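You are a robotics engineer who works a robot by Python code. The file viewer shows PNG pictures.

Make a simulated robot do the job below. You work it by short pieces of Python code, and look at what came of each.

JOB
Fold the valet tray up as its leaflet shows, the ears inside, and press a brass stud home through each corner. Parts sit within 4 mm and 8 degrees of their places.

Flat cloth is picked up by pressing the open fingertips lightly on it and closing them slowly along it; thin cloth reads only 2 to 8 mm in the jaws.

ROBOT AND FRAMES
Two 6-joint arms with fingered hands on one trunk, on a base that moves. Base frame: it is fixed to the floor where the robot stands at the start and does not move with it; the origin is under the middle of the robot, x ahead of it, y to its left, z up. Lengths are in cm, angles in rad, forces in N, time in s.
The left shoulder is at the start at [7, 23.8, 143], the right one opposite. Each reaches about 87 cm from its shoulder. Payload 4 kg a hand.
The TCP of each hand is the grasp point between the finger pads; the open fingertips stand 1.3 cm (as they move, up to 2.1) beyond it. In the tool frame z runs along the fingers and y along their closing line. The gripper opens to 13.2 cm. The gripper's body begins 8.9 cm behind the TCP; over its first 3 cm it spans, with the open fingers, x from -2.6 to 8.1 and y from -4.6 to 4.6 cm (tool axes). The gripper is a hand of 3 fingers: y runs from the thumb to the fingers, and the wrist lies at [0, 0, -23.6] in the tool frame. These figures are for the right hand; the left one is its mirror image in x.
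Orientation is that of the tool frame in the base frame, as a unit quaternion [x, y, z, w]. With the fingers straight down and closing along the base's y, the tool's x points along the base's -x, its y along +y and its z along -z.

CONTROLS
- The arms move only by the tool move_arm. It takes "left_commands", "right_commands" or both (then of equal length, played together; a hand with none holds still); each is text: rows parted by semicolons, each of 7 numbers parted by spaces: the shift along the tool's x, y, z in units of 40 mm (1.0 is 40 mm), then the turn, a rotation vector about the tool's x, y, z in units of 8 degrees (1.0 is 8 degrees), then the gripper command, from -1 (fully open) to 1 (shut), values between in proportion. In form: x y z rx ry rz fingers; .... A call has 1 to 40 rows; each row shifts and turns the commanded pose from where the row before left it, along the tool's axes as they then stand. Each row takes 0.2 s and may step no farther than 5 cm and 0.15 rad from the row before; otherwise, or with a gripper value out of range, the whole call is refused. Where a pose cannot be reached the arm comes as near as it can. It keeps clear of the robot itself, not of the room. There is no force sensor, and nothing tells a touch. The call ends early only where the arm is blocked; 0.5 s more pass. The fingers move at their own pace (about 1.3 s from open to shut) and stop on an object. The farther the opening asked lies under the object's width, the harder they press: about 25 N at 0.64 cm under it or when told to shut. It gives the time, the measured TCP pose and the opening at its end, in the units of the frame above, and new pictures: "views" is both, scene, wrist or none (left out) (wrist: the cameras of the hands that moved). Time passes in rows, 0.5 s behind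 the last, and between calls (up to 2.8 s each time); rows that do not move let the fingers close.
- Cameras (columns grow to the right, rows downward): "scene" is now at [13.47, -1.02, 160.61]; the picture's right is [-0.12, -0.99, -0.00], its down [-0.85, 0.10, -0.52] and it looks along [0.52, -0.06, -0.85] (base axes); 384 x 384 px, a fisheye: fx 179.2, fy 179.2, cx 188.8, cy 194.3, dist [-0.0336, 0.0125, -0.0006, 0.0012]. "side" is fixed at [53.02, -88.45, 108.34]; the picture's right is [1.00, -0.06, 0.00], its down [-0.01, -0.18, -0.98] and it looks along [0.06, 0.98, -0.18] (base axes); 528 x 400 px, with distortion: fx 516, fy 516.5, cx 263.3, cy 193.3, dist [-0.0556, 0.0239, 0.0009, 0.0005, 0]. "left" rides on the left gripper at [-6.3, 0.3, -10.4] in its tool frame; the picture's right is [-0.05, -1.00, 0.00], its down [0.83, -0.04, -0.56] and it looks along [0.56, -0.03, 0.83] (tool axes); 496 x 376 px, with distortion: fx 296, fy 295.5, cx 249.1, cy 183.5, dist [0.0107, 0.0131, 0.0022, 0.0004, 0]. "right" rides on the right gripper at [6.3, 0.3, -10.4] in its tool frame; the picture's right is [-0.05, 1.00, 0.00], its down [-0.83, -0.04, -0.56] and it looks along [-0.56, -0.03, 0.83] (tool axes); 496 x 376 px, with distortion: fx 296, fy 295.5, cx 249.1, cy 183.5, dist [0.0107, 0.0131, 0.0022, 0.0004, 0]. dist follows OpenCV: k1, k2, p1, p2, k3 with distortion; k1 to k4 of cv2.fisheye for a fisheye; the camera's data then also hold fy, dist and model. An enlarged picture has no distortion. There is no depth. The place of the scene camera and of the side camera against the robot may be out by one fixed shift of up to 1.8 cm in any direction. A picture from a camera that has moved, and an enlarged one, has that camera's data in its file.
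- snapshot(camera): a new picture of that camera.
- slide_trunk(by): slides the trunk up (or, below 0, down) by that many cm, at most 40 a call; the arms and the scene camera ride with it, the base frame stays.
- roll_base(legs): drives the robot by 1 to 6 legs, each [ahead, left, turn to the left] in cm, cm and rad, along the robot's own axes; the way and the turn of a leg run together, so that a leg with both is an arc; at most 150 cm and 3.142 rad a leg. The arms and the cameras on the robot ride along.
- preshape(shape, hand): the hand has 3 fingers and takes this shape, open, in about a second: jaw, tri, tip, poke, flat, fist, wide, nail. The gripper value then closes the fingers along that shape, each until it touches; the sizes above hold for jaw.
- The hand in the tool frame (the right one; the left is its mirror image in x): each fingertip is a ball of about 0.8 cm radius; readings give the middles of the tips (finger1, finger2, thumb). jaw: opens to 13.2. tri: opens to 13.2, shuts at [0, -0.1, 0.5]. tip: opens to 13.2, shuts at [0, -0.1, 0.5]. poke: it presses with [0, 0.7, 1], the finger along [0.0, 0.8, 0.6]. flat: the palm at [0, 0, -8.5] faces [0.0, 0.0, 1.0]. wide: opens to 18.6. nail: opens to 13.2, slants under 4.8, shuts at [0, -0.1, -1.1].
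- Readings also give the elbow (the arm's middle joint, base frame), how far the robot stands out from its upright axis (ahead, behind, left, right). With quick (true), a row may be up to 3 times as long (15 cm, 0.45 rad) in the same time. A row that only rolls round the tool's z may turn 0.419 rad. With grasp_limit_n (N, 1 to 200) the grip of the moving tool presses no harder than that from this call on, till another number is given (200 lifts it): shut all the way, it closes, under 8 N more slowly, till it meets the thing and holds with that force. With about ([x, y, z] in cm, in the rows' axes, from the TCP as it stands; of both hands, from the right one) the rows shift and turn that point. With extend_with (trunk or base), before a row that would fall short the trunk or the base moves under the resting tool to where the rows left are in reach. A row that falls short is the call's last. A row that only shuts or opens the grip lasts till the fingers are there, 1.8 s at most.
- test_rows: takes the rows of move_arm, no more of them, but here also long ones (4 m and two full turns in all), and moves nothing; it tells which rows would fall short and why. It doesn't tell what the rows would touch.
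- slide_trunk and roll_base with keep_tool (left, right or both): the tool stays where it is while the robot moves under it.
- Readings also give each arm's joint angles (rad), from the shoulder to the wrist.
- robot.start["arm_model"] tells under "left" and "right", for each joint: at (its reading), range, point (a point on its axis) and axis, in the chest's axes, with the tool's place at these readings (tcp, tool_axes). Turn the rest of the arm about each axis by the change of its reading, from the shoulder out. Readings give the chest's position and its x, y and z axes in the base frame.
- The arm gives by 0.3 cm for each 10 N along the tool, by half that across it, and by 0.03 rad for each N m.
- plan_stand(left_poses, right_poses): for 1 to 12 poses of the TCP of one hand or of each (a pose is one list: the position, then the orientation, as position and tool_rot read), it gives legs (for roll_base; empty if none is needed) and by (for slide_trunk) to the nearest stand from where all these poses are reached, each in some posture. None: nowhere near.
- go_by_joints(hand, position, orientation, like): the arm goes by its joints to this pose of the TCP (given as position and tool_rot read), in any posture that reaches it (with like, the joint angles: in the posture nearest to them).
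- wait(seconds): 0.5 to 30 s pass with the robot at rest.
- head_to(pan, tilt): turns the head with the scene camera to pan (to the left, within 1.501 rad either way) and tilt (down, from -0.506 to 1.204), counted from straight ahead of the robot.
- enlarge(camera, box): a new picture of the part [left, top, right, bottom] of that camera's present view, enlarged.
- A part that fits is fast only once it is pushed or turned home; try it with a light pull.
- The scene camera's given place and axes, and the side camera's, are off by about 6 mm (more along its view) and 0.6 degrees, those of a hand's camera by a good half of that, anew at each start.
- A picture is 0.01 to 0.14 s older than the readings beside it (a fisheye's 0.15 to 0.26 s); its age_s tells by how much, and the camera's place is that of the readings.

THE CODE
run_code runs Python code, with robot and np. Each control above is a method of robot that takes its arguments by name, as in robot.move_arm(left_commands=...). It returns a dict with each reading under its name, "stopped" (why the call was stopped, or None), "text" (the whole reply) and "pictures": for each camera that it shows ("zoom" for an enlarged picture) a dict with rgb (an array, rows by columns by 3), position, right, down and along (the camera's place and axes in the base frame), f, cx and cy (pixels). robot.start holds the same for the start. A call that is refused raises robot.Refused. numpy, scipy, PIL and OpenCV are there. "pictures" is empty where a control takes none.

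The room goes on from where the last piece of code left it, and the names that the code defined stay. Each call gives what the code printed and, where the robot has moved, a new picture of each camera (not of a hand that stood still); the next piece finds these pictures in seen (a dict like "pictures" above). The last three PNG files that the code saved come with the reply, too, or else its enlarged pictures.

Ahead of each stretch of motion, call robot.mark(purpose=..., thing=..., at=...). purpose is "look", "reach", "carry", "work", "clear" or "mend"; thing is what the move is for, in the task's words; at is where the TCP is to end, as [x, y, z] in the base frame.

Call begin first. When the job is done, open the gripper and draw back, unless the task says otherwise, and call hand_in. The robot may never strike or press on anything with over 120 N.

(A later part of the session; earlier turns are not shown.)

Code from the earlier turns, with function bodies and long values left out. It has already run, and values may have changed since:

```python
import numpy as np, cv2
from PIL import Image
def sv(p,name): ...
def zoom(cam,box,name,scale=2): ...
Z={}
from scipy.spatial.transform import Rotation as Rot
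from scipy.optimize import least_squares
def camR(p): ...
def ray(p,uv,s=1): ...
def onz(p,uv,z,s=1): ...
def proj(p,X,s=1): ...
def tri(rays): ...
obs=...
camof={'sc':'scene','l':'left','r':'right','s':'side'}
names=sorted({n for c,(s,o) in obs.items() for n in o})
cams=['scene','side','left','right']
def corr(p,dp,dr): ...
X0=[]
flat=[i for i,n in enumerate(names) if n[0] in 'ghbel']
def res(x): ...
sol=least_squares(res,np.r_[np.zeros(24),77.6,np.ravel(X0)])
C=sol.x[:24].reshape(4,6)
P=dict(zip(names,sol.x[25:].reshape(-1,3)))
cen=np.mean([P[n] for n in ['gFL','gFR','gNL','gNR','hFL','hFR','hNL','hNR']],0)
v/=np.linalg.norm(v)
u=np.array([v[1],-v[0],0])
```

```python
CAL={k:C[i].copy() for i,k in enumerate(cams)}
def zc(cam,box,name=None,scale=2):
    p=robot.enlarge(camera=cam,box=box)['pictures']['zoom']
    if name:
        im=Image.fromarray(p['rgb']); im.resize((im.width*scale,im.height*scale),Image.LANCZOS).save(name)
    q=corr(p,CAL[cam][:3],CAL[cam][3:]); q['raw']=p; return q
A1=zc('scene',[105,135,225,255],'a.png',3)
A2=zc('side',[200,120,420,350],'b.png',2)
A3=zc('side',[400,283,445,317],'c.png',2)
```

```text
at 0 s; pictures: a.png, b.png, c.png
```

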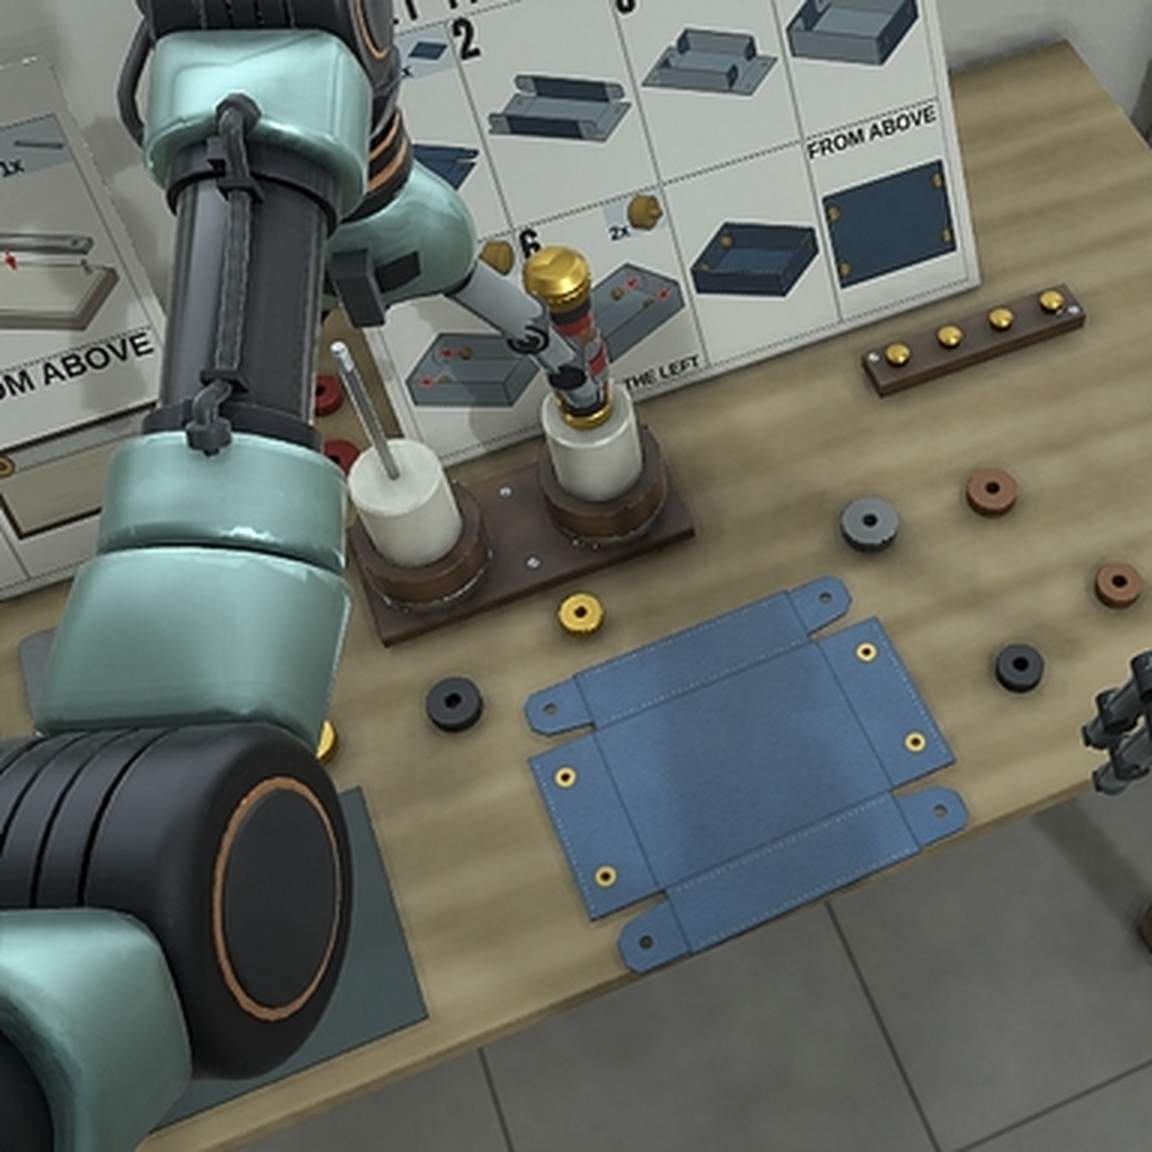

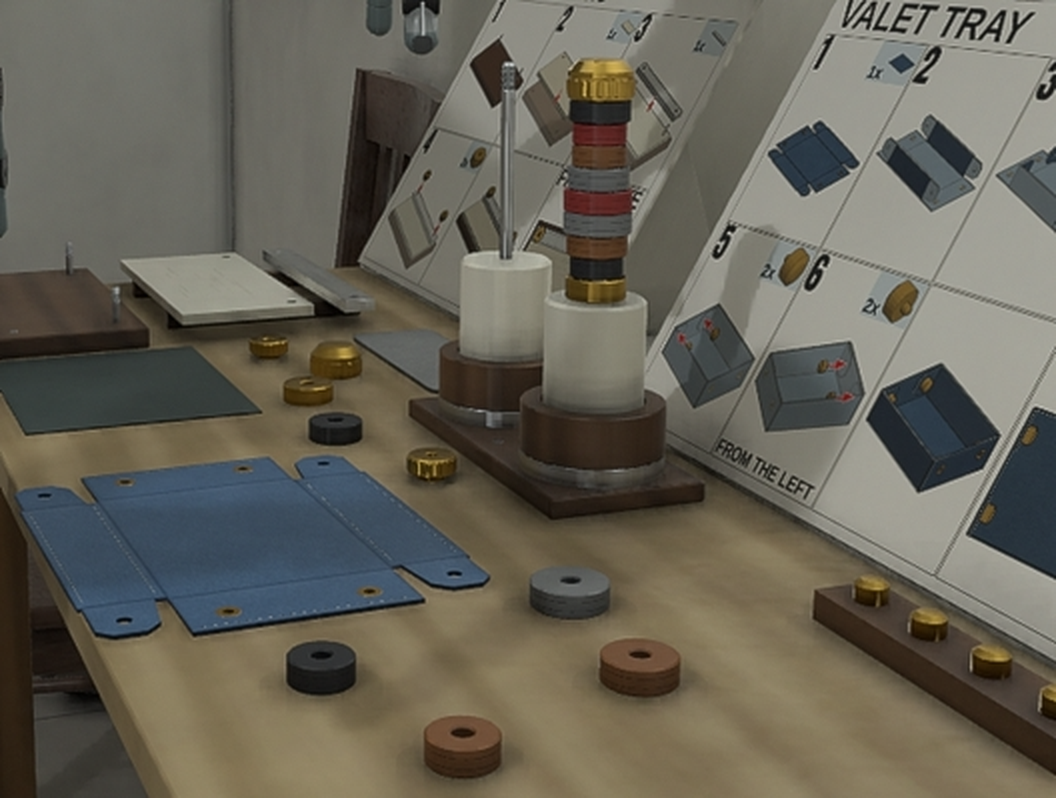

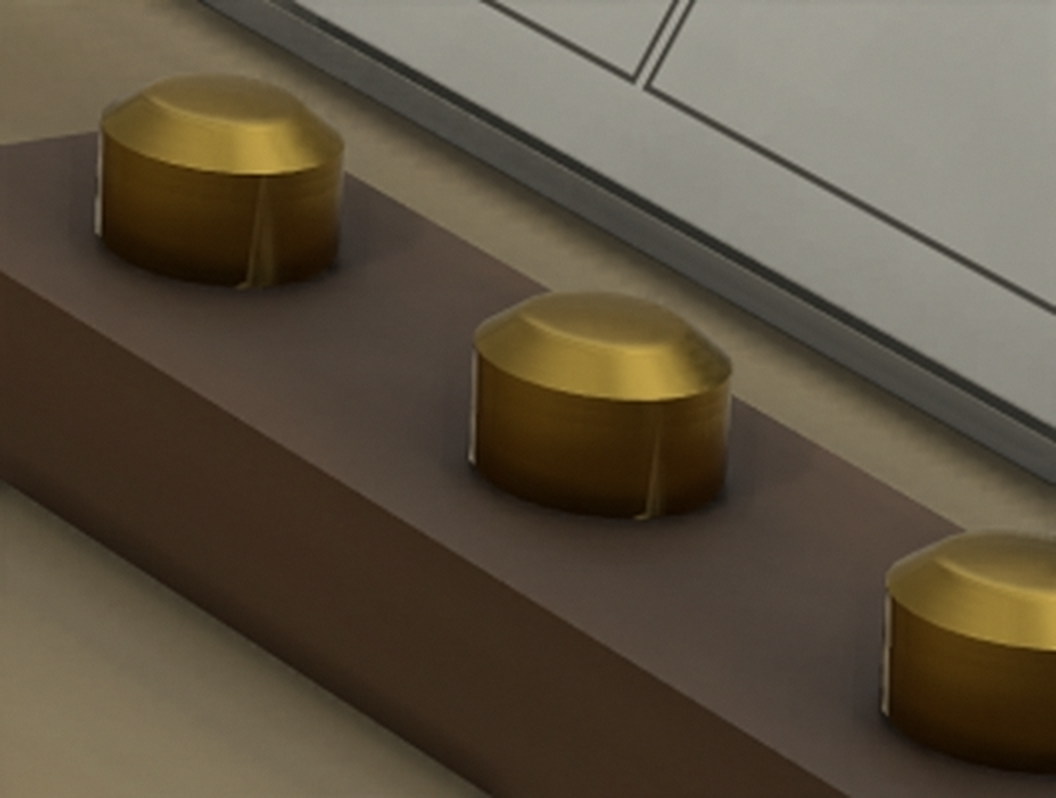

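```python
ZT=77.68
T0=np.array([cen[0],cen[1],ZT]); RT=np.array([u,v,[0,0,1]]).T
def toT(X): return (np.array(X,float)-T0)@RT
def frT(X): return T0+np.array(X,float)@RT.T
pairs=dict(spTop=((555,258),(601,62)),rodTop=((339,346),(509,65)),nut=((580,611),(431,452)),blkL=((452,701),(335,418)),grey=((869,520),(569,580)),blkR=((1019,663),(321,655)),brn1=((992,487),(640,654)),brn2=((1118,581),(463,733)),standNR=((694,531),(555,505)),standNL=((384,638),(410,402)),matFR=((359,787),(261,412)),matNR=((428,1017),(25,434)))
for n,(a,b) in pairs.items():
    X,e=tri([ray(A1,a,3),ray(A2,b,2)]);print(n,X,toT(X),np.array(e))
for uv in [(150,1140),(500,1022),(800,890),(1085,780)]: print('edge',toT(onz(A1,uv,ZT,3)))
for uv in [(978,287),(700,375),(440,465)]: print('leaflet bottom',toT(onz(A1,uv,ZT+.3,3)))
X,e=tri([ray(A1,(500,46),3),ray(A2,(917,48),2)]);print('leaflet 2',toT(X),e)
# studs
cz=lambda k:corr(Z[k],CAL[camof[k.split('_')[0]]][:3],CAL[camof[k.split('_')[0]]][3:])
st_sc=[(341,388),(454,349),(565,310),(674,273)]
st_r=[(763,368),(575,404),(394,439),(217,474)]
st_s=[(204,148),(374,245),(562,355),(772,478)]
ST=[]
for a,b,c in zip(st_sc,st_r,st_s):
    X,e=tri([ray(cz('sc_stud'),a,3),ray(cz('r_stud'),b,2),ray(cz('s_stud'),c,2)]);print('stud rim centre',X,toT(X),np.array(e));ST.append(X)
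d=(ST[1]-A3['position'])@A3['along'];k=d/A3['f']/2
print('dia',259*k,'side h',117*k/np.cos(np.arcsin(-ray(A3,(600,400),2)[1][2])), 'elev',np.degrees(np.arcsin(-ray(A3,(600,400),2)[1][2])), 'k',k)
```

```text
spTop [ 70.53   5.74 101.31] [20.73  0.64 23.63] [0.12 0.12]
rodTop [ 67.15  17.36 100.12] [21.02 12.74 22.44] [0.01 0.01]
nut [61.79  7.92 79.19] [13.07  5.36  1.51] [0.01 0.01]
blkL [56.69 16.   78.91] [10.64 14.6   1.23] [0.03 0.03]
grey [ 66.37 -11.12  78.86] [ 11.67 -14.17   1.18] [0.03 0.03]
blkR [ 54.72 -18.79  78.8 ] [ -1.74 -17.96   1.12] [0.05 0.05]
brn1 [ 67.87 -19.57  78.86] [ 10.55 -22.69   1.18] [0.04 0.04]
brn2 [ 59.76 -26.2   78.77] [  0.81 -26.55   1.09] [0.02 0.02]
standNR [67.47  0.33 78.46] [16.18 -3.59  0.78] [0.13 0.13]
standNL [61.68 20.25 78.71] [16.68 17.14  1.03] [0.06 0.06]
matFR [52.23 21.78 77.73] [ 8.14 21.46  0.05] [0. 0.]
matNR [37.88 17.57 77.76] [-6.81 21.78  0.08] [0.03 0.03]
edge [-6.76 37.1  -0.  ]
edge [-8.7  18.27  0.  ]
edge [-8.83  0.17  0.  ]
edge [ -9.83 -18.12   0.  ]
leaflet bottom [ 27.15 -30.56   0.3 ]
leaflet bottom [28.25 -9.01  0.3 ]
leaflet bottom [28.58  9.93  0.3 ]
leaflet 2 [38.41 -2.27 23.84] [np.float64(0.28571510190130045), np.float64(0.28571510190128807)]
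stud rim centre [ 79.12 -15.    79.82] [ 22.65 -21.73   2.14] [0.02 0.05 0.03]
stud rim centre [ 80.22 -18.87  79.85] [ 22.53 -25.74   2.17] [0.01 0.06 0.05]
stud rim centre [ 81.34 -22.72  79.85] [ 22.44 -29.75   2.17] [0.02 0.06 0.04]
stud rim centre [ 82.46 -26.58  79.84] [ 22.34 -33.77   2.16] [0.03 0.05 0.04]
dia 1.629619947219029 side h 0.7908015563067605 elev 21.423820654695056 k 0.006291968908181579
at 0 s; pictures: none, as the robot has not moved
```

```python
AM=robot.start['arm_model']
JI=[0,1,3,4,5,6]
def fk(h,q7):
    m=AM[h];R=np.eye(3);t=np.zeros(3);pts=[]
    for i in range(7):
        pts.append(R@np.array(m['point'][i])+t)
        if i==2: continue
        a=np.array(m['axis'][i]);a=a/np.linalg.norm(a);p=np.array(m['point'][i])
        Ri=Rot.from_rotvec(a*(q7[i]-m['at'][i])).as_matrix()
        t=R@(p-Ri@p)+t;R=R@Ri
    return R@np.array(m['tcp'])+t,R@np.array(m['tool_axes']).T,pts
def ik(h,p,R,q0=None,tries=1):
    m=AM[h];lo=np.array([m['range'][i][0] for i in JI]);hi=np.array([m['range'][i][1] for i in JI])
    def f(x):
        q=np.zeros(7);q[JI]=x;pp,RR,_=fk(h,q);return np.r_[pp-p,20*Rot.from_matrix(RR@R.T).as_rotvec()]
    best=None;rng=np.random.default_rng(0)
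    for k in range(tries):
        x0=np.array(q0)[JI] if (k==0 and q0 is not None) else np.array([.5,.1,1.2,rng.uniform(-1.5,1.5),-1.2,rng.uniform(-2.5,2.5)])
        s=least_squares(f,np.clip(x0,lo+1e-3,hi-1e-3),bounds=(lo,hi),max_nfev=60)
        e=np.linalg.norm(s.fun);q=np.zeros(7);q[JI]=s.x;mg=np.min(np.minimum(s.x-lo,hi-s.x))
        if best is None or e<best[1]-0.05: best=(q,e,mg)
        if e<0.05: break
    return best
def unit(a): a=np.array(a,float);return a/np.linalg.norm(a)
def Rzy(z,y):
    z=unit(z);y=np.array(y,float);y=unit(y-(y@z)*z);return np.array([np.cross(y,z),y,z]).T
def Rz(a): return Rot.from_rotvec([0,0,a]).as_matrix()
def ikT(h,pT,RTl,stand,q0=None,tries=6):
    # stand=(u,v,heading in tray frame,chest z above the table)
    Rb=Rz(stand[2]);return ik(h,Rb.T@(np.array(pT)-np.array([stand[0],stand[1],stand[3]])),Rb.T@RTl,q0,tries)
print(toT([0,0,142.84]))
def studR(s,L,n,al,fx):
    # s stud axis, L from thumb to the pinching finger (tool x sign fx), n: side the hand leans to
    z=np.cos(al)*s-np.sin(al)*n; m=np.sin(al)*s+np.cos(al)*n
    c,sn=0.927,0.375
    x=fx*(sn*L+c*m); y=c*L-sn*m
    R=np.array([x,y,z]).T; return R if np.linalg.det(R)>0 else None
for stand in [(-48.2,16.5,-0.307,45),(-42,-4,0,50),(-38,-4,0,50),(-38,-4,0,42),(-38,-4,0,58)]:
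    print('stand',stand)
    for h,ev in [('right',1),('left',-1)]:
        for eu in [1,-1]:
            s=np.array([0,ev,0.]);ph=np.radians(45);Lw=np.array([eu*np.cos(ph),0,np.sin(ph)]);n=np.array([-eu*np.sin(ph),0,np.cos(ph)])
            for sg in [1,-1]:
                for fx in [1,-1]:
                    R=studR(s,sg*Lw,n,np.radians(60),fx)
                    if R is None: continue
                    q,e,mg=ikT(h,[eu*3.4,ev*6.3,2.7],R,stand)
                    camfront=(fx==1)==(h=='right')
                    print(' ',h,'far' if eu>0 else 'near','fingers','up' if sg>0 else 'low','cam','front' if camfront else 'rear',q[JI],round(e,2),round(mg,2))
```

```text
[-48.23  16.48  65.16]
stand (-48.2, 16.5, -0.307, 45)
  right far fingers up cam front [ 0.05 -0.4   1.64  0.43 -1.24 -0.28] 0.93 0.0
  right far fingers low cam rear [ 0.05 -0.4   1.64 -2.71  1.24 -1.05] 0.94 0.0
  right near fingers up cam rear [ 1.03 -0.31  0.17  0.41 -1.87  3.  ] 1.61 0.0
  right near fingers low cam front [ 1.02 -0.32  0.19  0.41 -1.88  0.64] 1.61 0.09
  left far fingers up cam front [ 0.04 -0.4   1.55  0.35 -0.87  0.08] 6.8 0.0
  left far fingers low cam rear [ 0.04 -0.4   1.55 -2.79  0.87 -0.69] 6.81 0.0
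  left near fingers up cam rear [ 0.76 -0.28  0.64  0.65 -1.75 -2.76] 0.0 0.12
  left near fingers low cam front [ 0.76 -0.28  0.64  0.65 -1.75  1.15] 0.0 0.12
stand (-42, -4, 0, 50)
  right far fingers up cam front [-0.19 -0.4   1.57  0.67 -0.93 -0.43] 6.88 0.0
  right far fingers low cam rear [-0.19 -0.4   1.57 -2.47  0.93 -1.2 ] 6.88 0.0
  right near fingers up cam rear [ 0.54 -0.4   0.78  0.41 -1.89 -2.97] 0.07 0.0
  right near fingers low cam front [ 0.54 -0.4   0.78  0.41 -1.89  0.94] 0.07 0.0
  left far fingers up cam front [-0.29 -0.4   1.79  0.49 -0.96 -0.29] 2.56 0.0
  left far fingers low cam rear [-0.29 -0.4   1.79 -2.65  0.96 -1.06] 2.57 0.0
  left near fingers up cam rear [ 0.46 -0.27  0.94  0.48 -2.01 -3.  ] 1.03 0.0
  left near fingers low cam front [ 0.47 -0.27  0.93  0.48 -2.01  0.89] 0.95 0.0
stand (-38, -4, 0, 50)
  right far fingers up cam front [-0.31 -0.4   1.65  0.75 -0.95 -0.52] 7.7 0.0
  right far fingers low cam rear [-0.31 -0.4   1.65 -2.39  0.95 -1.29] 7.7 0.0
  right near fingers up cam rear [ 0.39 -0.4   0.95  0.42 -1.96 -2.97] 1.69 0.0
  right near fingers low cam front [ 0.39 -0.4   0.95  0.42 -1.96  0.94] 1.68 0.0
  left far fingers up cam front [-0.41 -0.4   1.87  0.57 -0.97 -0.38] 3.29 0.0
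  left far fingers low cam rear [-0.41 -0.4   1.87 -2.57  0.97 -1.15] 3.3 0.0
  left near fingers up cam rear [ 0.3  -0.3   1.12  0.47 -2.01 -3.  ] 2.83 0.0
  left near fingers low cam front [ 0.31 -0.3   1.11  0.47 -2.01  0.89] 2.8 0.0
stand (-38, -4, 0, 42)
  right far fingers up cam front [-0.29 -0.4   1.89  0.7  -1.21 -0.34] 9.94 0.0
  right far fingers low cam rear [-0.29 -0.4   1.89 -2.44  1.21 -1.11] 9.95 0.0
  right near fingers up cam rear [ 0.49 -0.4   0.91  0.57 -2.01 -2.88] 5.64 0.0
  right near fingers low cam front [ 0.49 -0.4   0.91  0.56 -2.01  1.03] 5.63 0.0
  left far fingers up cam front [-0.39 -0.4   2.09  0.55 -1.22 -0.25] 5.24 0.0
  left far fingers low cam rear [-0.39 -0.4   2.09 -2.59  1.22 -1.02] 5.25 0.0
  left near fingers up cam rear [ 0.17 -0.28  1.46  0.66 -2.01 -2.87] 8.08 0.0
  left near fingers low cam front [ 0.17 -0.28  1.46  0.66 -2.01  1.05] 8.07 0.0
stand (-38, -4, 0, 58)
  right far fingers up cam front [-0.27 -0.4   1.38  0.82 -0.69 -0.69] 5.04 0.0
  right far fingers low cam rear [-0.27 -0.4   1.38 -2.32  0.69 -1.46] 5.04 0.0
  right near fingers up cam rear [ 0.77 -0.34  0.03  0.53 -1.44  3.  ] 1.56 0.0
  right near fingers low cam front [ 0.52 -0.37  0.52  0.4  -1.65  0.81] 0.0 0.03
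  left far fingers up cam front [-0.38 -0.4   1.62  0.58 -0.71 -0.47] 0.91 0.0
  left far fingers low cam rear [-0.38 -0.4   1.62 -2.56  0.71 -1.24] 0.92 0.0
  left near fingers up cam rear [ 0.79 -0.24  0.03  0.51 -1.56  2.98] 1.98 0.0
  left near fingers low cam front [ 0.38 -0.26  0.83  0.42 -1.85  0.77] 0.0 0.14
at 0 s; pictures: none, as the robot has not moved
```

```python
def bestmg(h,p,R,stand3,zs=(42,48,54,60)):
    out=[]
    for z in zs:
        q,e,mg=ikT(h,p,R,(*stand3,z),tries=3); out.append(round(mg,2) if e<0.1 else -round(e,1))
    return out
for st in [(-46,8,0),(-43,-3,0.26),(-40,-3,0.26),(-42,-10,0.42)]:
    print(st)
    for eu in [1,-1]:
        for al in [50,65]:
            s=np.array([0,1,0.]);ph=np.radians(48);Lw=np.array([eu*np.cos(ph),0,np.sin(ph)]);n=np.array([-eu*np.sin(ph),0,np.cos(ph)])
            for sg in [1,-1]:
                R=studR(s,sg*Lw,n,np.radians(al),-1)
                if R is not None: print('  far' if eu>0 else '  near',al,'fingers up' if sg>0 else 'fingers low',bestmg('right',[eu*3.4,6.3,2.7],R,st))
    for nm,h,p,R in [('farwall','right',[7.7,-3,1],Rzy([0,0,-1],[1,0,0])),('nearwall','right',[-7.7,-3,1],Rzy([0,0,-1],[1,0,0])),('hold','left',[0,3,1],Rzy([0,-.6,-.8],[1,0,0])),('lend','left',[0,9.5,1],Rzy([0,-.3,-.95],[0,-1,0])),('rack','right',[22.4,-33.8,2.2],Rzy([.85,0,-.5],[0,1,0]))]:
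        print('  ',nm,bestmg(h,p,R,st))
B1=zc('scene',[90,170,290,330],'a.png',3)
```

```text
(-46, 8, 0)
  far 50 fingers low [np.float64(0.1), np.float64(0.16), np.float64(0.21), np.float64(0.24)]
  far 65 fingers low [np.float64(-2.6), np.float64(-1.2), np.float64(0.02), np.float64(0.09)]
  near 50 fingers up [np.float64(-4.2), np.float64(-0.4), np.float64(-0.1), np.float64(-2.2)]
  near 65 fingers up [np.float64(-3.9), np.float64(-1.9), np.float64(-0.9), np.float64(-3.0)]
   farwall [np.float64(0.07), np.float64(0.1), np.float64(0.13), np.float64(0.17)]
   nearwall [np.float64(-3.5), np.float64(-2.2), np.float64(-0.9), np.float64(0.03)]
   hold [np.float64(-1.3), np.float64(0.0), np.float64(0.06), np.float64(0.11)]
   lend [np.float64(-2.2), np.float64(-1.1), np.float64(0.01), np.float64(0.07)]
   rack [np.float64(0.85), np.float64(0.79), np.float64(0.61), np.float64(-0.5)]
(-43, -3, 0.26)
  far 50 fingers low [np.float64(-1.3), np.float64(0.01), np.float64(0.09), np.float64(0.16)]
  far 65 fingers low [np.float64(-5.3), np.float64(-3.9), np.float64(-2.2), np.float64(-0.3)]
  near 50 fingers up [np.float64(-0.9), np.float64(0.07), np.float64(0.1), np.float64(-0.7)]
  near 65 fingers up [np.float64(-5.3), np.float64(-1.8), np.float64(0.08), np.float64(-1.4)]
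   farwall [np.float64(0.02), np.float64(0.1), np.float64(0.14), np.float64(0.17)]
   nearwall [np.float64(-5.6), np.float64(-4.3), np.float64(-3.0), np.float64(-1.5)]
   hold [np.float64(-1.5), np.float64(-0.2), np.float64(0.05), np.float64(0.1)]
   lend [np.float64(-2.4), np.float64(-1.3), np.float64(0.0), np.float64(0.06)]
   rack [np.float64(0.7), np.float64(0.88), np.float64(0.86), np.float64(0.77)]
(-40, -3, 0.26)
  far 50 fingers low [np.float64(-2.3), np.float64(-0.9), np.float64(0.05), np.float64(0.12)]
  far 65 fingers low [np.float64(-6.2), np.float64(-4.8), np.float64(-3.2), np.float64(-1.2)]
  near 50 fingers up [np.float64(-1.4), np.float64(0.05), np.float64(0.14), np.float64(-0.7)]
  near 65 fingers up [np.float64(-6.0), np.float64(-2.7), np.float64(0.06), np.float64(-0.6)]
   farwall [np.float64(-0.2), np.float64(0.04), np.float64(0.09), np.float64(0.13)]
   nearwall [np.float64(-6.6), np.float64(-5.4), np.float64(-4.1), np.float64(-2.5)]
   hold [np.float64(-2.0), np.float64(-0.7), np.float64(0.03), np.float64(0.09)]
   lend [np.float64(-3.1), np.float64(-1.8), np.float64(-0.5), np.float64(0.04)]
   rack [np.float64(0.61), np.float64(0.79), np.float64(0.87), np.float64(0.78)]
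(-42, -10, 0.42)
  far 50 fingers low [np.float64(-2.7), np.float64(-1.3), np.float64(0.02), np.float64(0.1)]
  far 65 fingers low [np.float64(-6.6), np.float64(-5.2), np.float64(-3.5), np.float64(-1.5)]
  near 50 fingers up [np.float64(0.08), np.float64(0.19), np.float64(0.21), np.float64(0.01)]
  near 65 fingers up [np.float64(-2.9), np.float64(0.01), np.float64(0.17), np.float64(0.0)]
   farwall [np.float64(0.0), np.float64(0.11), np.float64(0.15), np.float64(0.18)]
   nearwall [np.float64(-6.4), np.float64(-5.1), np.float64(-3.9), np.float64(-2.3)]
   hold [np.float64(-1.0), np.float64(0.01), np.float64(0.06), np.float64(0.11)]
   lend [np.float64(-1.9), np.float64(-0.8), np.float64(0.02), np.float64(0.07)]
   rack [np.float64(0.54), np.float64(0.72), np.float64(0.85), np.float64(0.78)]
at 0 s; pictures: a.png
```

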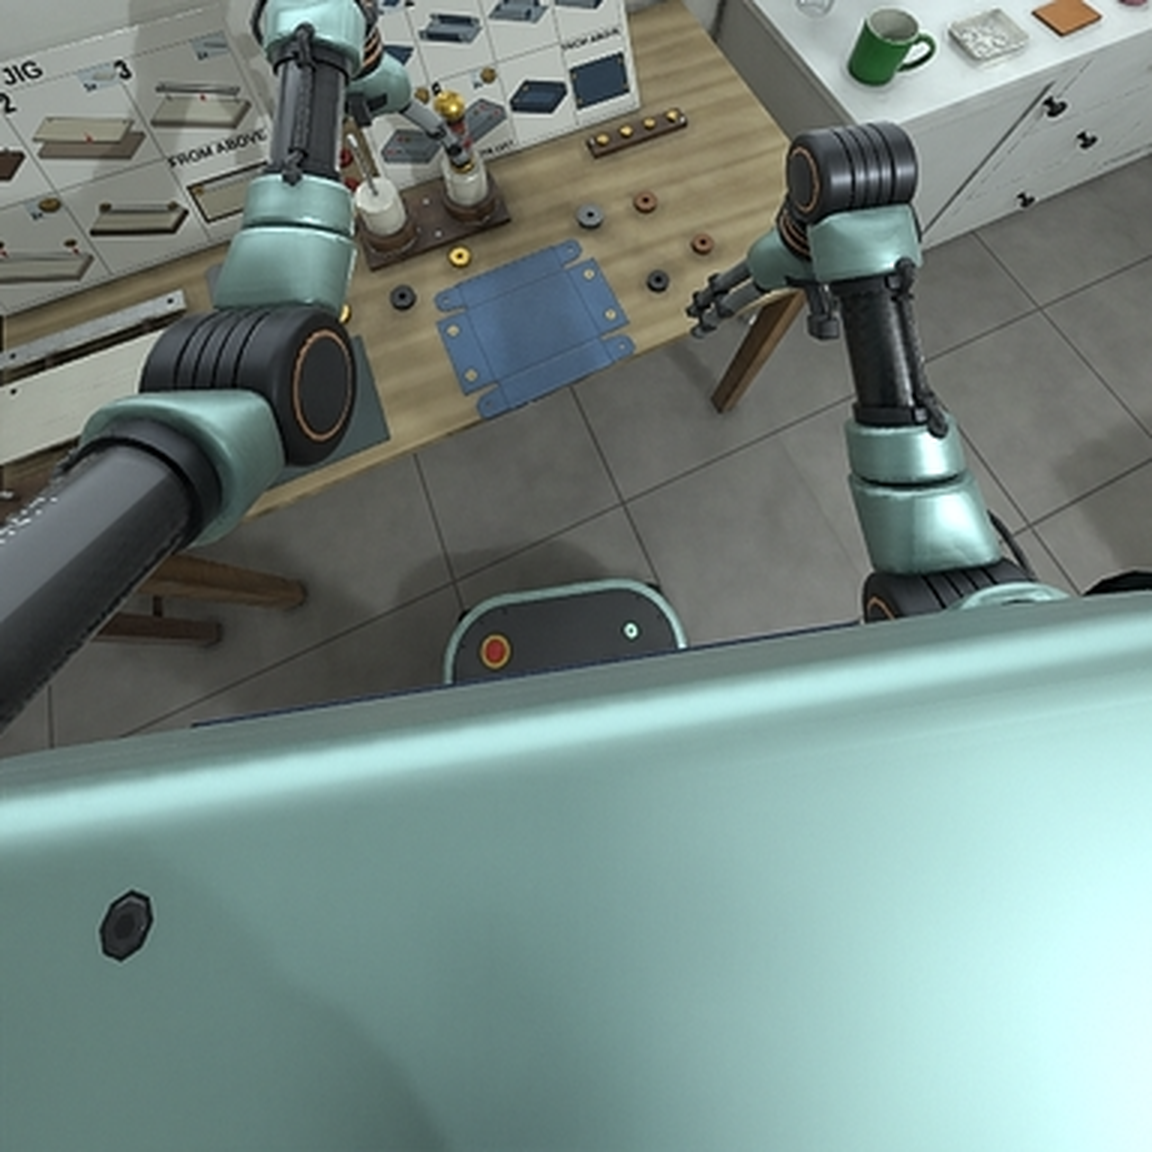

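```python
S0=(-47.9,16.35,-0.307)
def bm(h,p,R,st=S0,zs=(46,50,54,58,62)): return [float(x) for x in bestmg(h,p,R,st,zs)]
for nm,h,p,R in [('farwall R','right',[7.7,-4,1],Rzy([0,0,-1],[1,0,0])),('farwall L','left',[7.7,4,1],Rzy([0,0,-1],[1,0,0])),
  ('farwall R over','right',[5.5,-4,2.5],Rzy([.5,0,-.87],[1,0,0])),
  ('nearwall R','right',[-7.7,-4,1],Rzy([0,0,-1],[1,0,0])),('nearwall R lean','right',[-7.7,-4,1],Rzy([.3,0,-1],[1,0,0])),
  ('nearwall R over','right',[-5.5,-4,2.5],Rzy([-.5,0,-.87],[1,0,0])),
  ('hold L','left',[0,3,1],Rzy([0,-.6,-.8],[1,0,0])),('hold R','right',[0,-3,1],Rzy([0,.6,-.8],[1,0,0])),
  ('lend','left',[0,9.5,1],Rzy([0,0,-1],[0,-1,0])),('lend lean','left',[0,9.5,1],Rzy([0,-.3,-.95],[0,-1,0])),('rend','right',[0,-9.5,1],Rzy([0,0,-1],[0,1,0]))]:
    print(nm,bm(h,p,R))
for st in [(-50,8,0),(-52,10,-.05)]:
  print(st)
  for nm,h,p,R in [('farwall R','right',[7.7,-4,1],Rzy([0,0,-1],[1,0,0])),
  ('farwall R over','right',[5.5,-4,2.5],Rzy([.5,0,-.87],[1,0,0])),
  ('nearwall R','right',[-7.7,-4,1],Rzy([0,0,-1],[1,0,0])),('nearwall R lean','right',[-7.7,-4,1],Rzy([.3,0,-1],[1,0,0])),
  ('nearwall R over','right',[-5.5,-4,2.5],Rzy([-.5,0,-.87],[1,0,0])),
  ('hold L','left',[0,3,1],Rzy([0,-.6,-.8],[1,0,0])),('hold R','right',[0,-3,1],Rzy([0,.6,-.8],[1,0,0])),
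  ('lend','left',[0,9.5,1],Rzy([0,0,-1],[0,-1,0])),('lend lean','left',[0,9.5,1],Rzy([0,-.3,-.95],[0,-1,0])),('rend','right',[0,-9.5,1],Rzy([0,0,-1],[0,1,0]))]:
    print(nm,bm(h,p,R,st))
```

```text
farwall R [0.01, 0.03, 0.06, -1.3, -2.9]
farwall L [0.01, 0.04, 0.06, 0.09, -1.0]
farwall R over [-2.4, -1.6, -0.6, 0.02, 0.06]
nearwall R [-2.9, -2.1, -1.2, -0.2, 0.04]
nearwall R lean [-3.4, -2.7, -1.7, -0.7, 0.02]
nearwall R over [-2.1, 0.02, 0.06, -1.0, -2.4]
hold L [0.14, 0.16, 0.19, 0.21, 0.23]
hold R [0.2, 0.28, 0.29, 0.3, -0.8]
lend [-1.5, -0.8, 0.01, 0.04, 0.08]
lend lean [0.09, 0.12, 0.15, 0.18, 0.2]
rend [0.07, 0.09, 0.12, 0.14, 0.16]
(-50, 8, 0)
farwall R [0.15, 0.17, 0.18, 0.2, -0.4]
farwall R over [-0.2, 0.03, 0.07, 0.11, 0.14]
nearwall R [-0.9, -0.2, 0.04, 0.08, 0.11]
nearwall R lean [-2.5, -1.7, -0.8, 0.01, 0.06]
nearwall R over [-4.9, -2.7, 0.02, 0.18, -0.2]
hold L [0.03, 0.07, 0.1, 0.12, 0.15]
hold R [0.27, 0.36, 0.43, 0.43, 0.43]
lend [-4.0, -3.2, -2.3, -1.2, 0.0]
lend lean [-0.2, 0.02, 0.06, 0.09, 0.12]
rend [0.1, 0.22, 0.25, 0.26, 0.28]
(-52, 10, -0.05)
farwall R [0.16, 0.17, 0.19, -0.5, -2.0]
farwall R over [0.02, 0.06, 0.09, 0.12, 0.15]
nearwall R [-0.3, 0.02, 0.06, 0.1, 0.13]
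nearwall R lean [-1.8, -1.0, 0.0, 0.05, 0.09]
nearwall R over [-3.1, -0.9, 0.12, -0.2, -1.7]
hold L [0.07, 0.09, 0.12, 0.15, 0.17]
hold R [0.27, 0.37, 0.42, 0.42, 0.42]
lend [-3.0, -2.2, -1.2, -0.1, 0.03]
lend lean [0.03, 0.06, 0.09, 0.11, 0.14]
rend [0.14, 0.24, 0.25, 0.26, 0.27]
at 0 s; pictures: none, as the robot has not moved
```

```python
E1=zc('left',[200,170,330,240],'a.png',2)
E2=zc('right',[330,50,496,140],'b.png',2)
E3=zc('right',[380,90,496,230],'c.png',2)
```

```text
at 0 s; pictures: a.png, b.png, c.png
```

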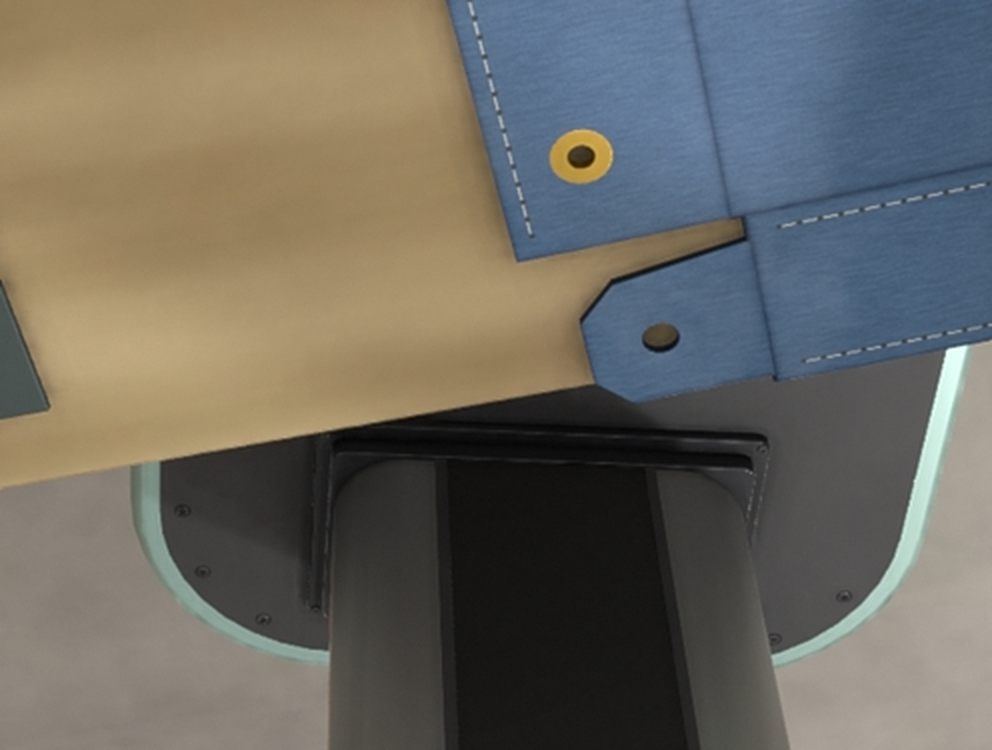

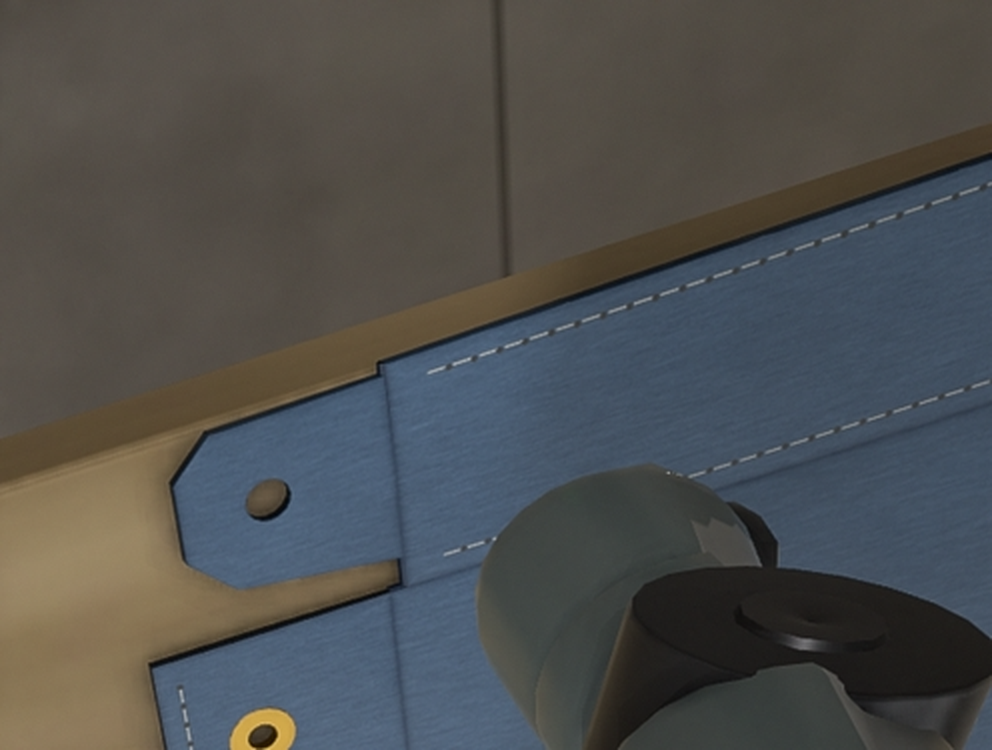

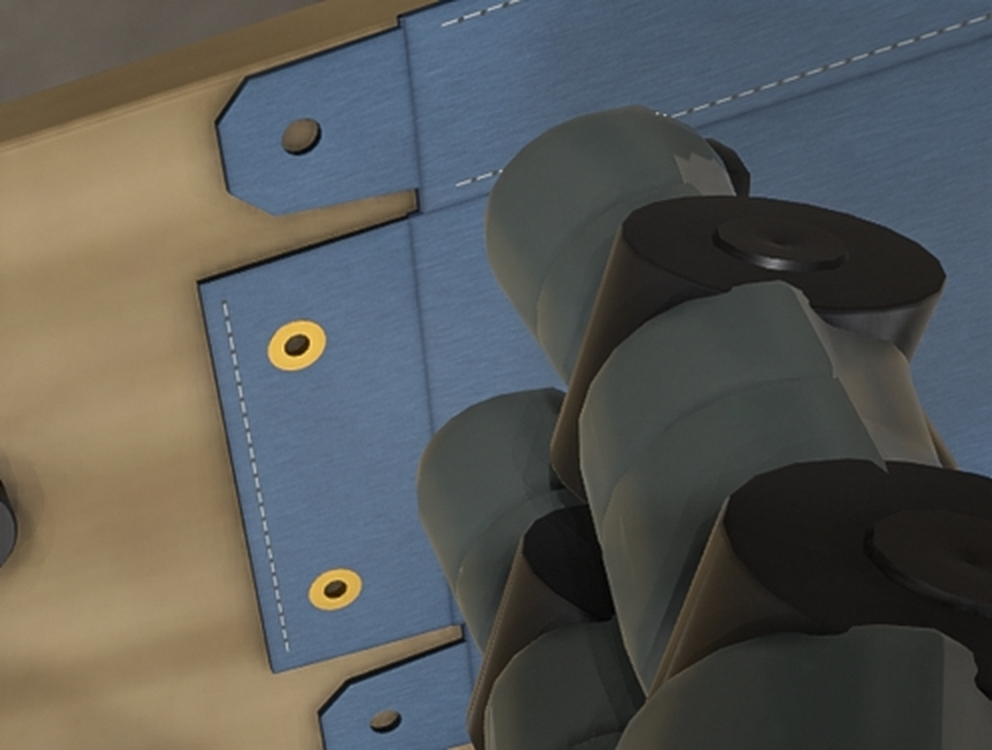

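```python
CMD={};LAST={}
def upd(r,reset=()):
    LAST.update({k:v for k,v in r.items() if k!='pictures'})
    for h in reset:
        CMD[h]=[np.array(r[h+'_position'],float),Rot.from_quat(r[h+'_tool_rot']).as_matrix(),CMD[h][2] if h in CMD else 13.2]
    if r.get('stopped'): print('STOPPED',r['stopped'])
    return r
def meas(h): return np.array(LAST[h+'_position'],float),Rot.from_quat(LAST[h+'_tool_rot']).as_matrix()
def rep(hs=('left','right')):
    for h in hs:
        p,R=meas(h)
        print(h,'T',toT(p),'err',(p-CMD[h][0])@RT,'rot err deg',np.degrees(Rot.from_matrix(R@CMD[h][1].T).as_rotvec())@RT,'w',LAST[h+'_grip_width'],'tips',LAST[h+'_fingertips'],'q',LAST[h+'_joint angles'])
    print('t',LAST['time_s'],'chest',LAST['chest position'],'base',LAST['robot x, y, heading'])
upd(robot.start,('left','right'))
th=0.307; d=np.array([1.8,-8.3]); al=(Rz(-th/2)[:2,:2]@d)*(th/2)/np.sin(th/2); print(al)
robot.mark(purpose='reach',thing='valet tray',at=[48.2,-20.2,90])
r=upd(robot.roll_base(legs=[[float(al[0]),float(al[1]),th]]),('left','right'));rep()
r=upd(robot.head_to(pan=-0.25,tilt=1.1));print(r['text'])
```

```text
[ 0.51 -8.51]
left T [12.03 20.4  25.58] err [0. 0. 0.] rot err deg [0. 0. 0.] w 13.2 tips [[-1.18, 7.38, 0.45], [1.18, 7.37, 0.49], [-0.01, -7.45, 0.45]] q [0.716, -0.241, 0.0, 1.115, -0.188, -1.841, 1.681]
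right T [ -8.37 -17.35  20.09] err [0. 0. 0.] rot err deg [0. 0. 0.] w 13.22 tips [[1.11, 7.38, 0.47], [-1.18, 7.45, 0.43], [0.01, -7.56, 0.45]] q [0.017, 0.073, 0.0, 1.986, 0.08, -2.002, -1.538]
t 1.9 chest [2.26, -8.25, 142.99] base [1.96, -8.19, 0.303]
time_s: 3.0
left_position: [56.21, 21.98, 103.27]
left_tool_rot: [-0.154, 0.988, 0.001, -0.001]
left_grip_width: 13.2
left_shape: jaw
left_fingertips: [[-1.18, 7.38, 0.45], [1.18, 7.37, 0.49], [-0.01, -7.45, 0.45]]
left_joint angles: [0.716, -0.241, 0.0, 1.117, -0.188, -1.841, 1.681]
left_elbow: [25.06, 16.12, 121.37]
right_position: [48.18, -20.17, 97.81]
right_tool_rot: [-0.153, 0.988, 0.001, -0.001]
right_grip_width: 13.22
right_shape: jaw
right_fingertips: [[1.11, 7.38, 0.47], [-1.18, 7.45, 0.43], [0.01, -7.56, 0.45]]
right_joint angles: [0.017, 0.073, 0.0, 1.988, 0.08, -2.002, -1.538]
right_elbow: [19.54, -29.98, 110.96]
trunk travel left (down, up): [-87.5, 6.5]
robot x, y, heading: [1.97, -8.2, 0.303]
stands out: [69.7, 26.6, 30.3, 34.0]
chest position: [2.18, -8.11, 142.85]
chest axes: [[0.953, 0.303, -0.0026], [-0.303, 0.953, 0.0004], [0.0026, 0.0004, 1.0]]
head pan, tilt: [-0.248, 1.1]
at 3 s; pictures: scene, right, left, side
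```

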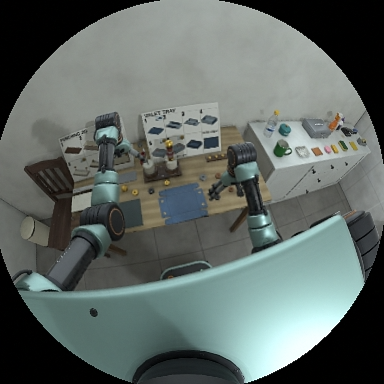

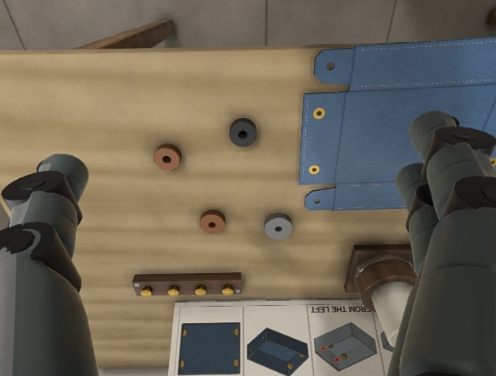

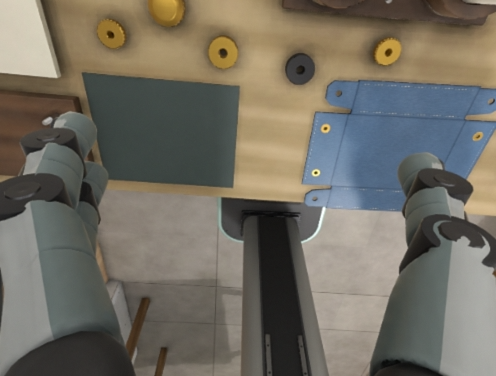

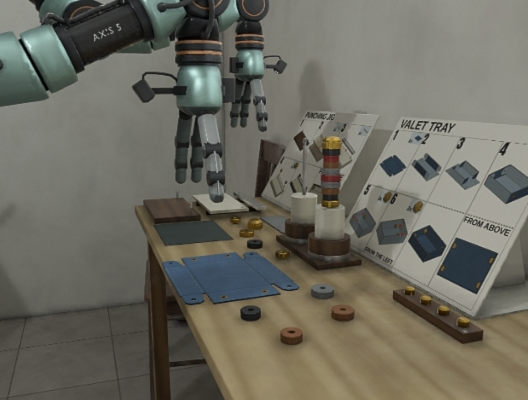

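```python
from PIL import ImageDraw
def blank_lines():
    L=[]
    z=0.19
    L.append([[5.5,7.5,z],[5.5,-7.5,z],[-5.5,-7.5,z],[-5.5,7.5,z],[5.5,7.5,z]])
    for e in (1,-1):
        L.append([[5.5,7.5*e,z],[5.5,11.7*e,z],[-5.5,11.7*e,z],[-5.5,7.5*e,z]])
        L.append([[5.5*e,7.3,z],[9.7*e,7.3,z],[9.7*e,-7.3,z],[5.5*e,-7.3,z]])
    return L
def save_overlay(q,name,s=2,lines=(),pts=(),frame=True):
    im=Image.fromarray(q['rgb']);im=im.resize((im.width*s,im.height*s),Image.LANCZOS);d=ImageDraw.Draw(im)
    F=frT if frame else (lambda x:np.array(x,float))
    for l in lines:
        uv=proj(q,F(np.array(l)),s);d.line([tuple(x) for x in uv],fill=(255,0,0),width=1)
    for p in pts:
        x,y=proj(q,F(np.array(p)),s);d.line([x-5,y,x+5,y],fill=(0,255,0));d.line([x,y-5,x,y+5],fill=(0,255,0))
    im.save(name)
HP=[[a*3.41,b*10.03,.19] for a in(1,-1) for b in(1,-1)]+[[a*8.04,b*9.33,.19] for a in(1,-1) for b in(1,-1)]
F1=zc('left',[290,65,496,220]);save_overlay(F1,'a.png',2,blank_lines(),HP)
F2=zc('right',[280,30,496,220]);save_overlay(F2,'b.png',2,blank_lines(),HP)
F3=zc('scene',[150,170,220,240]);save_overlay(F3,'c.png',3,blank_lines(),HP)
```

```text
at 3 s; pictures: a.png, b.png, c.png
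```

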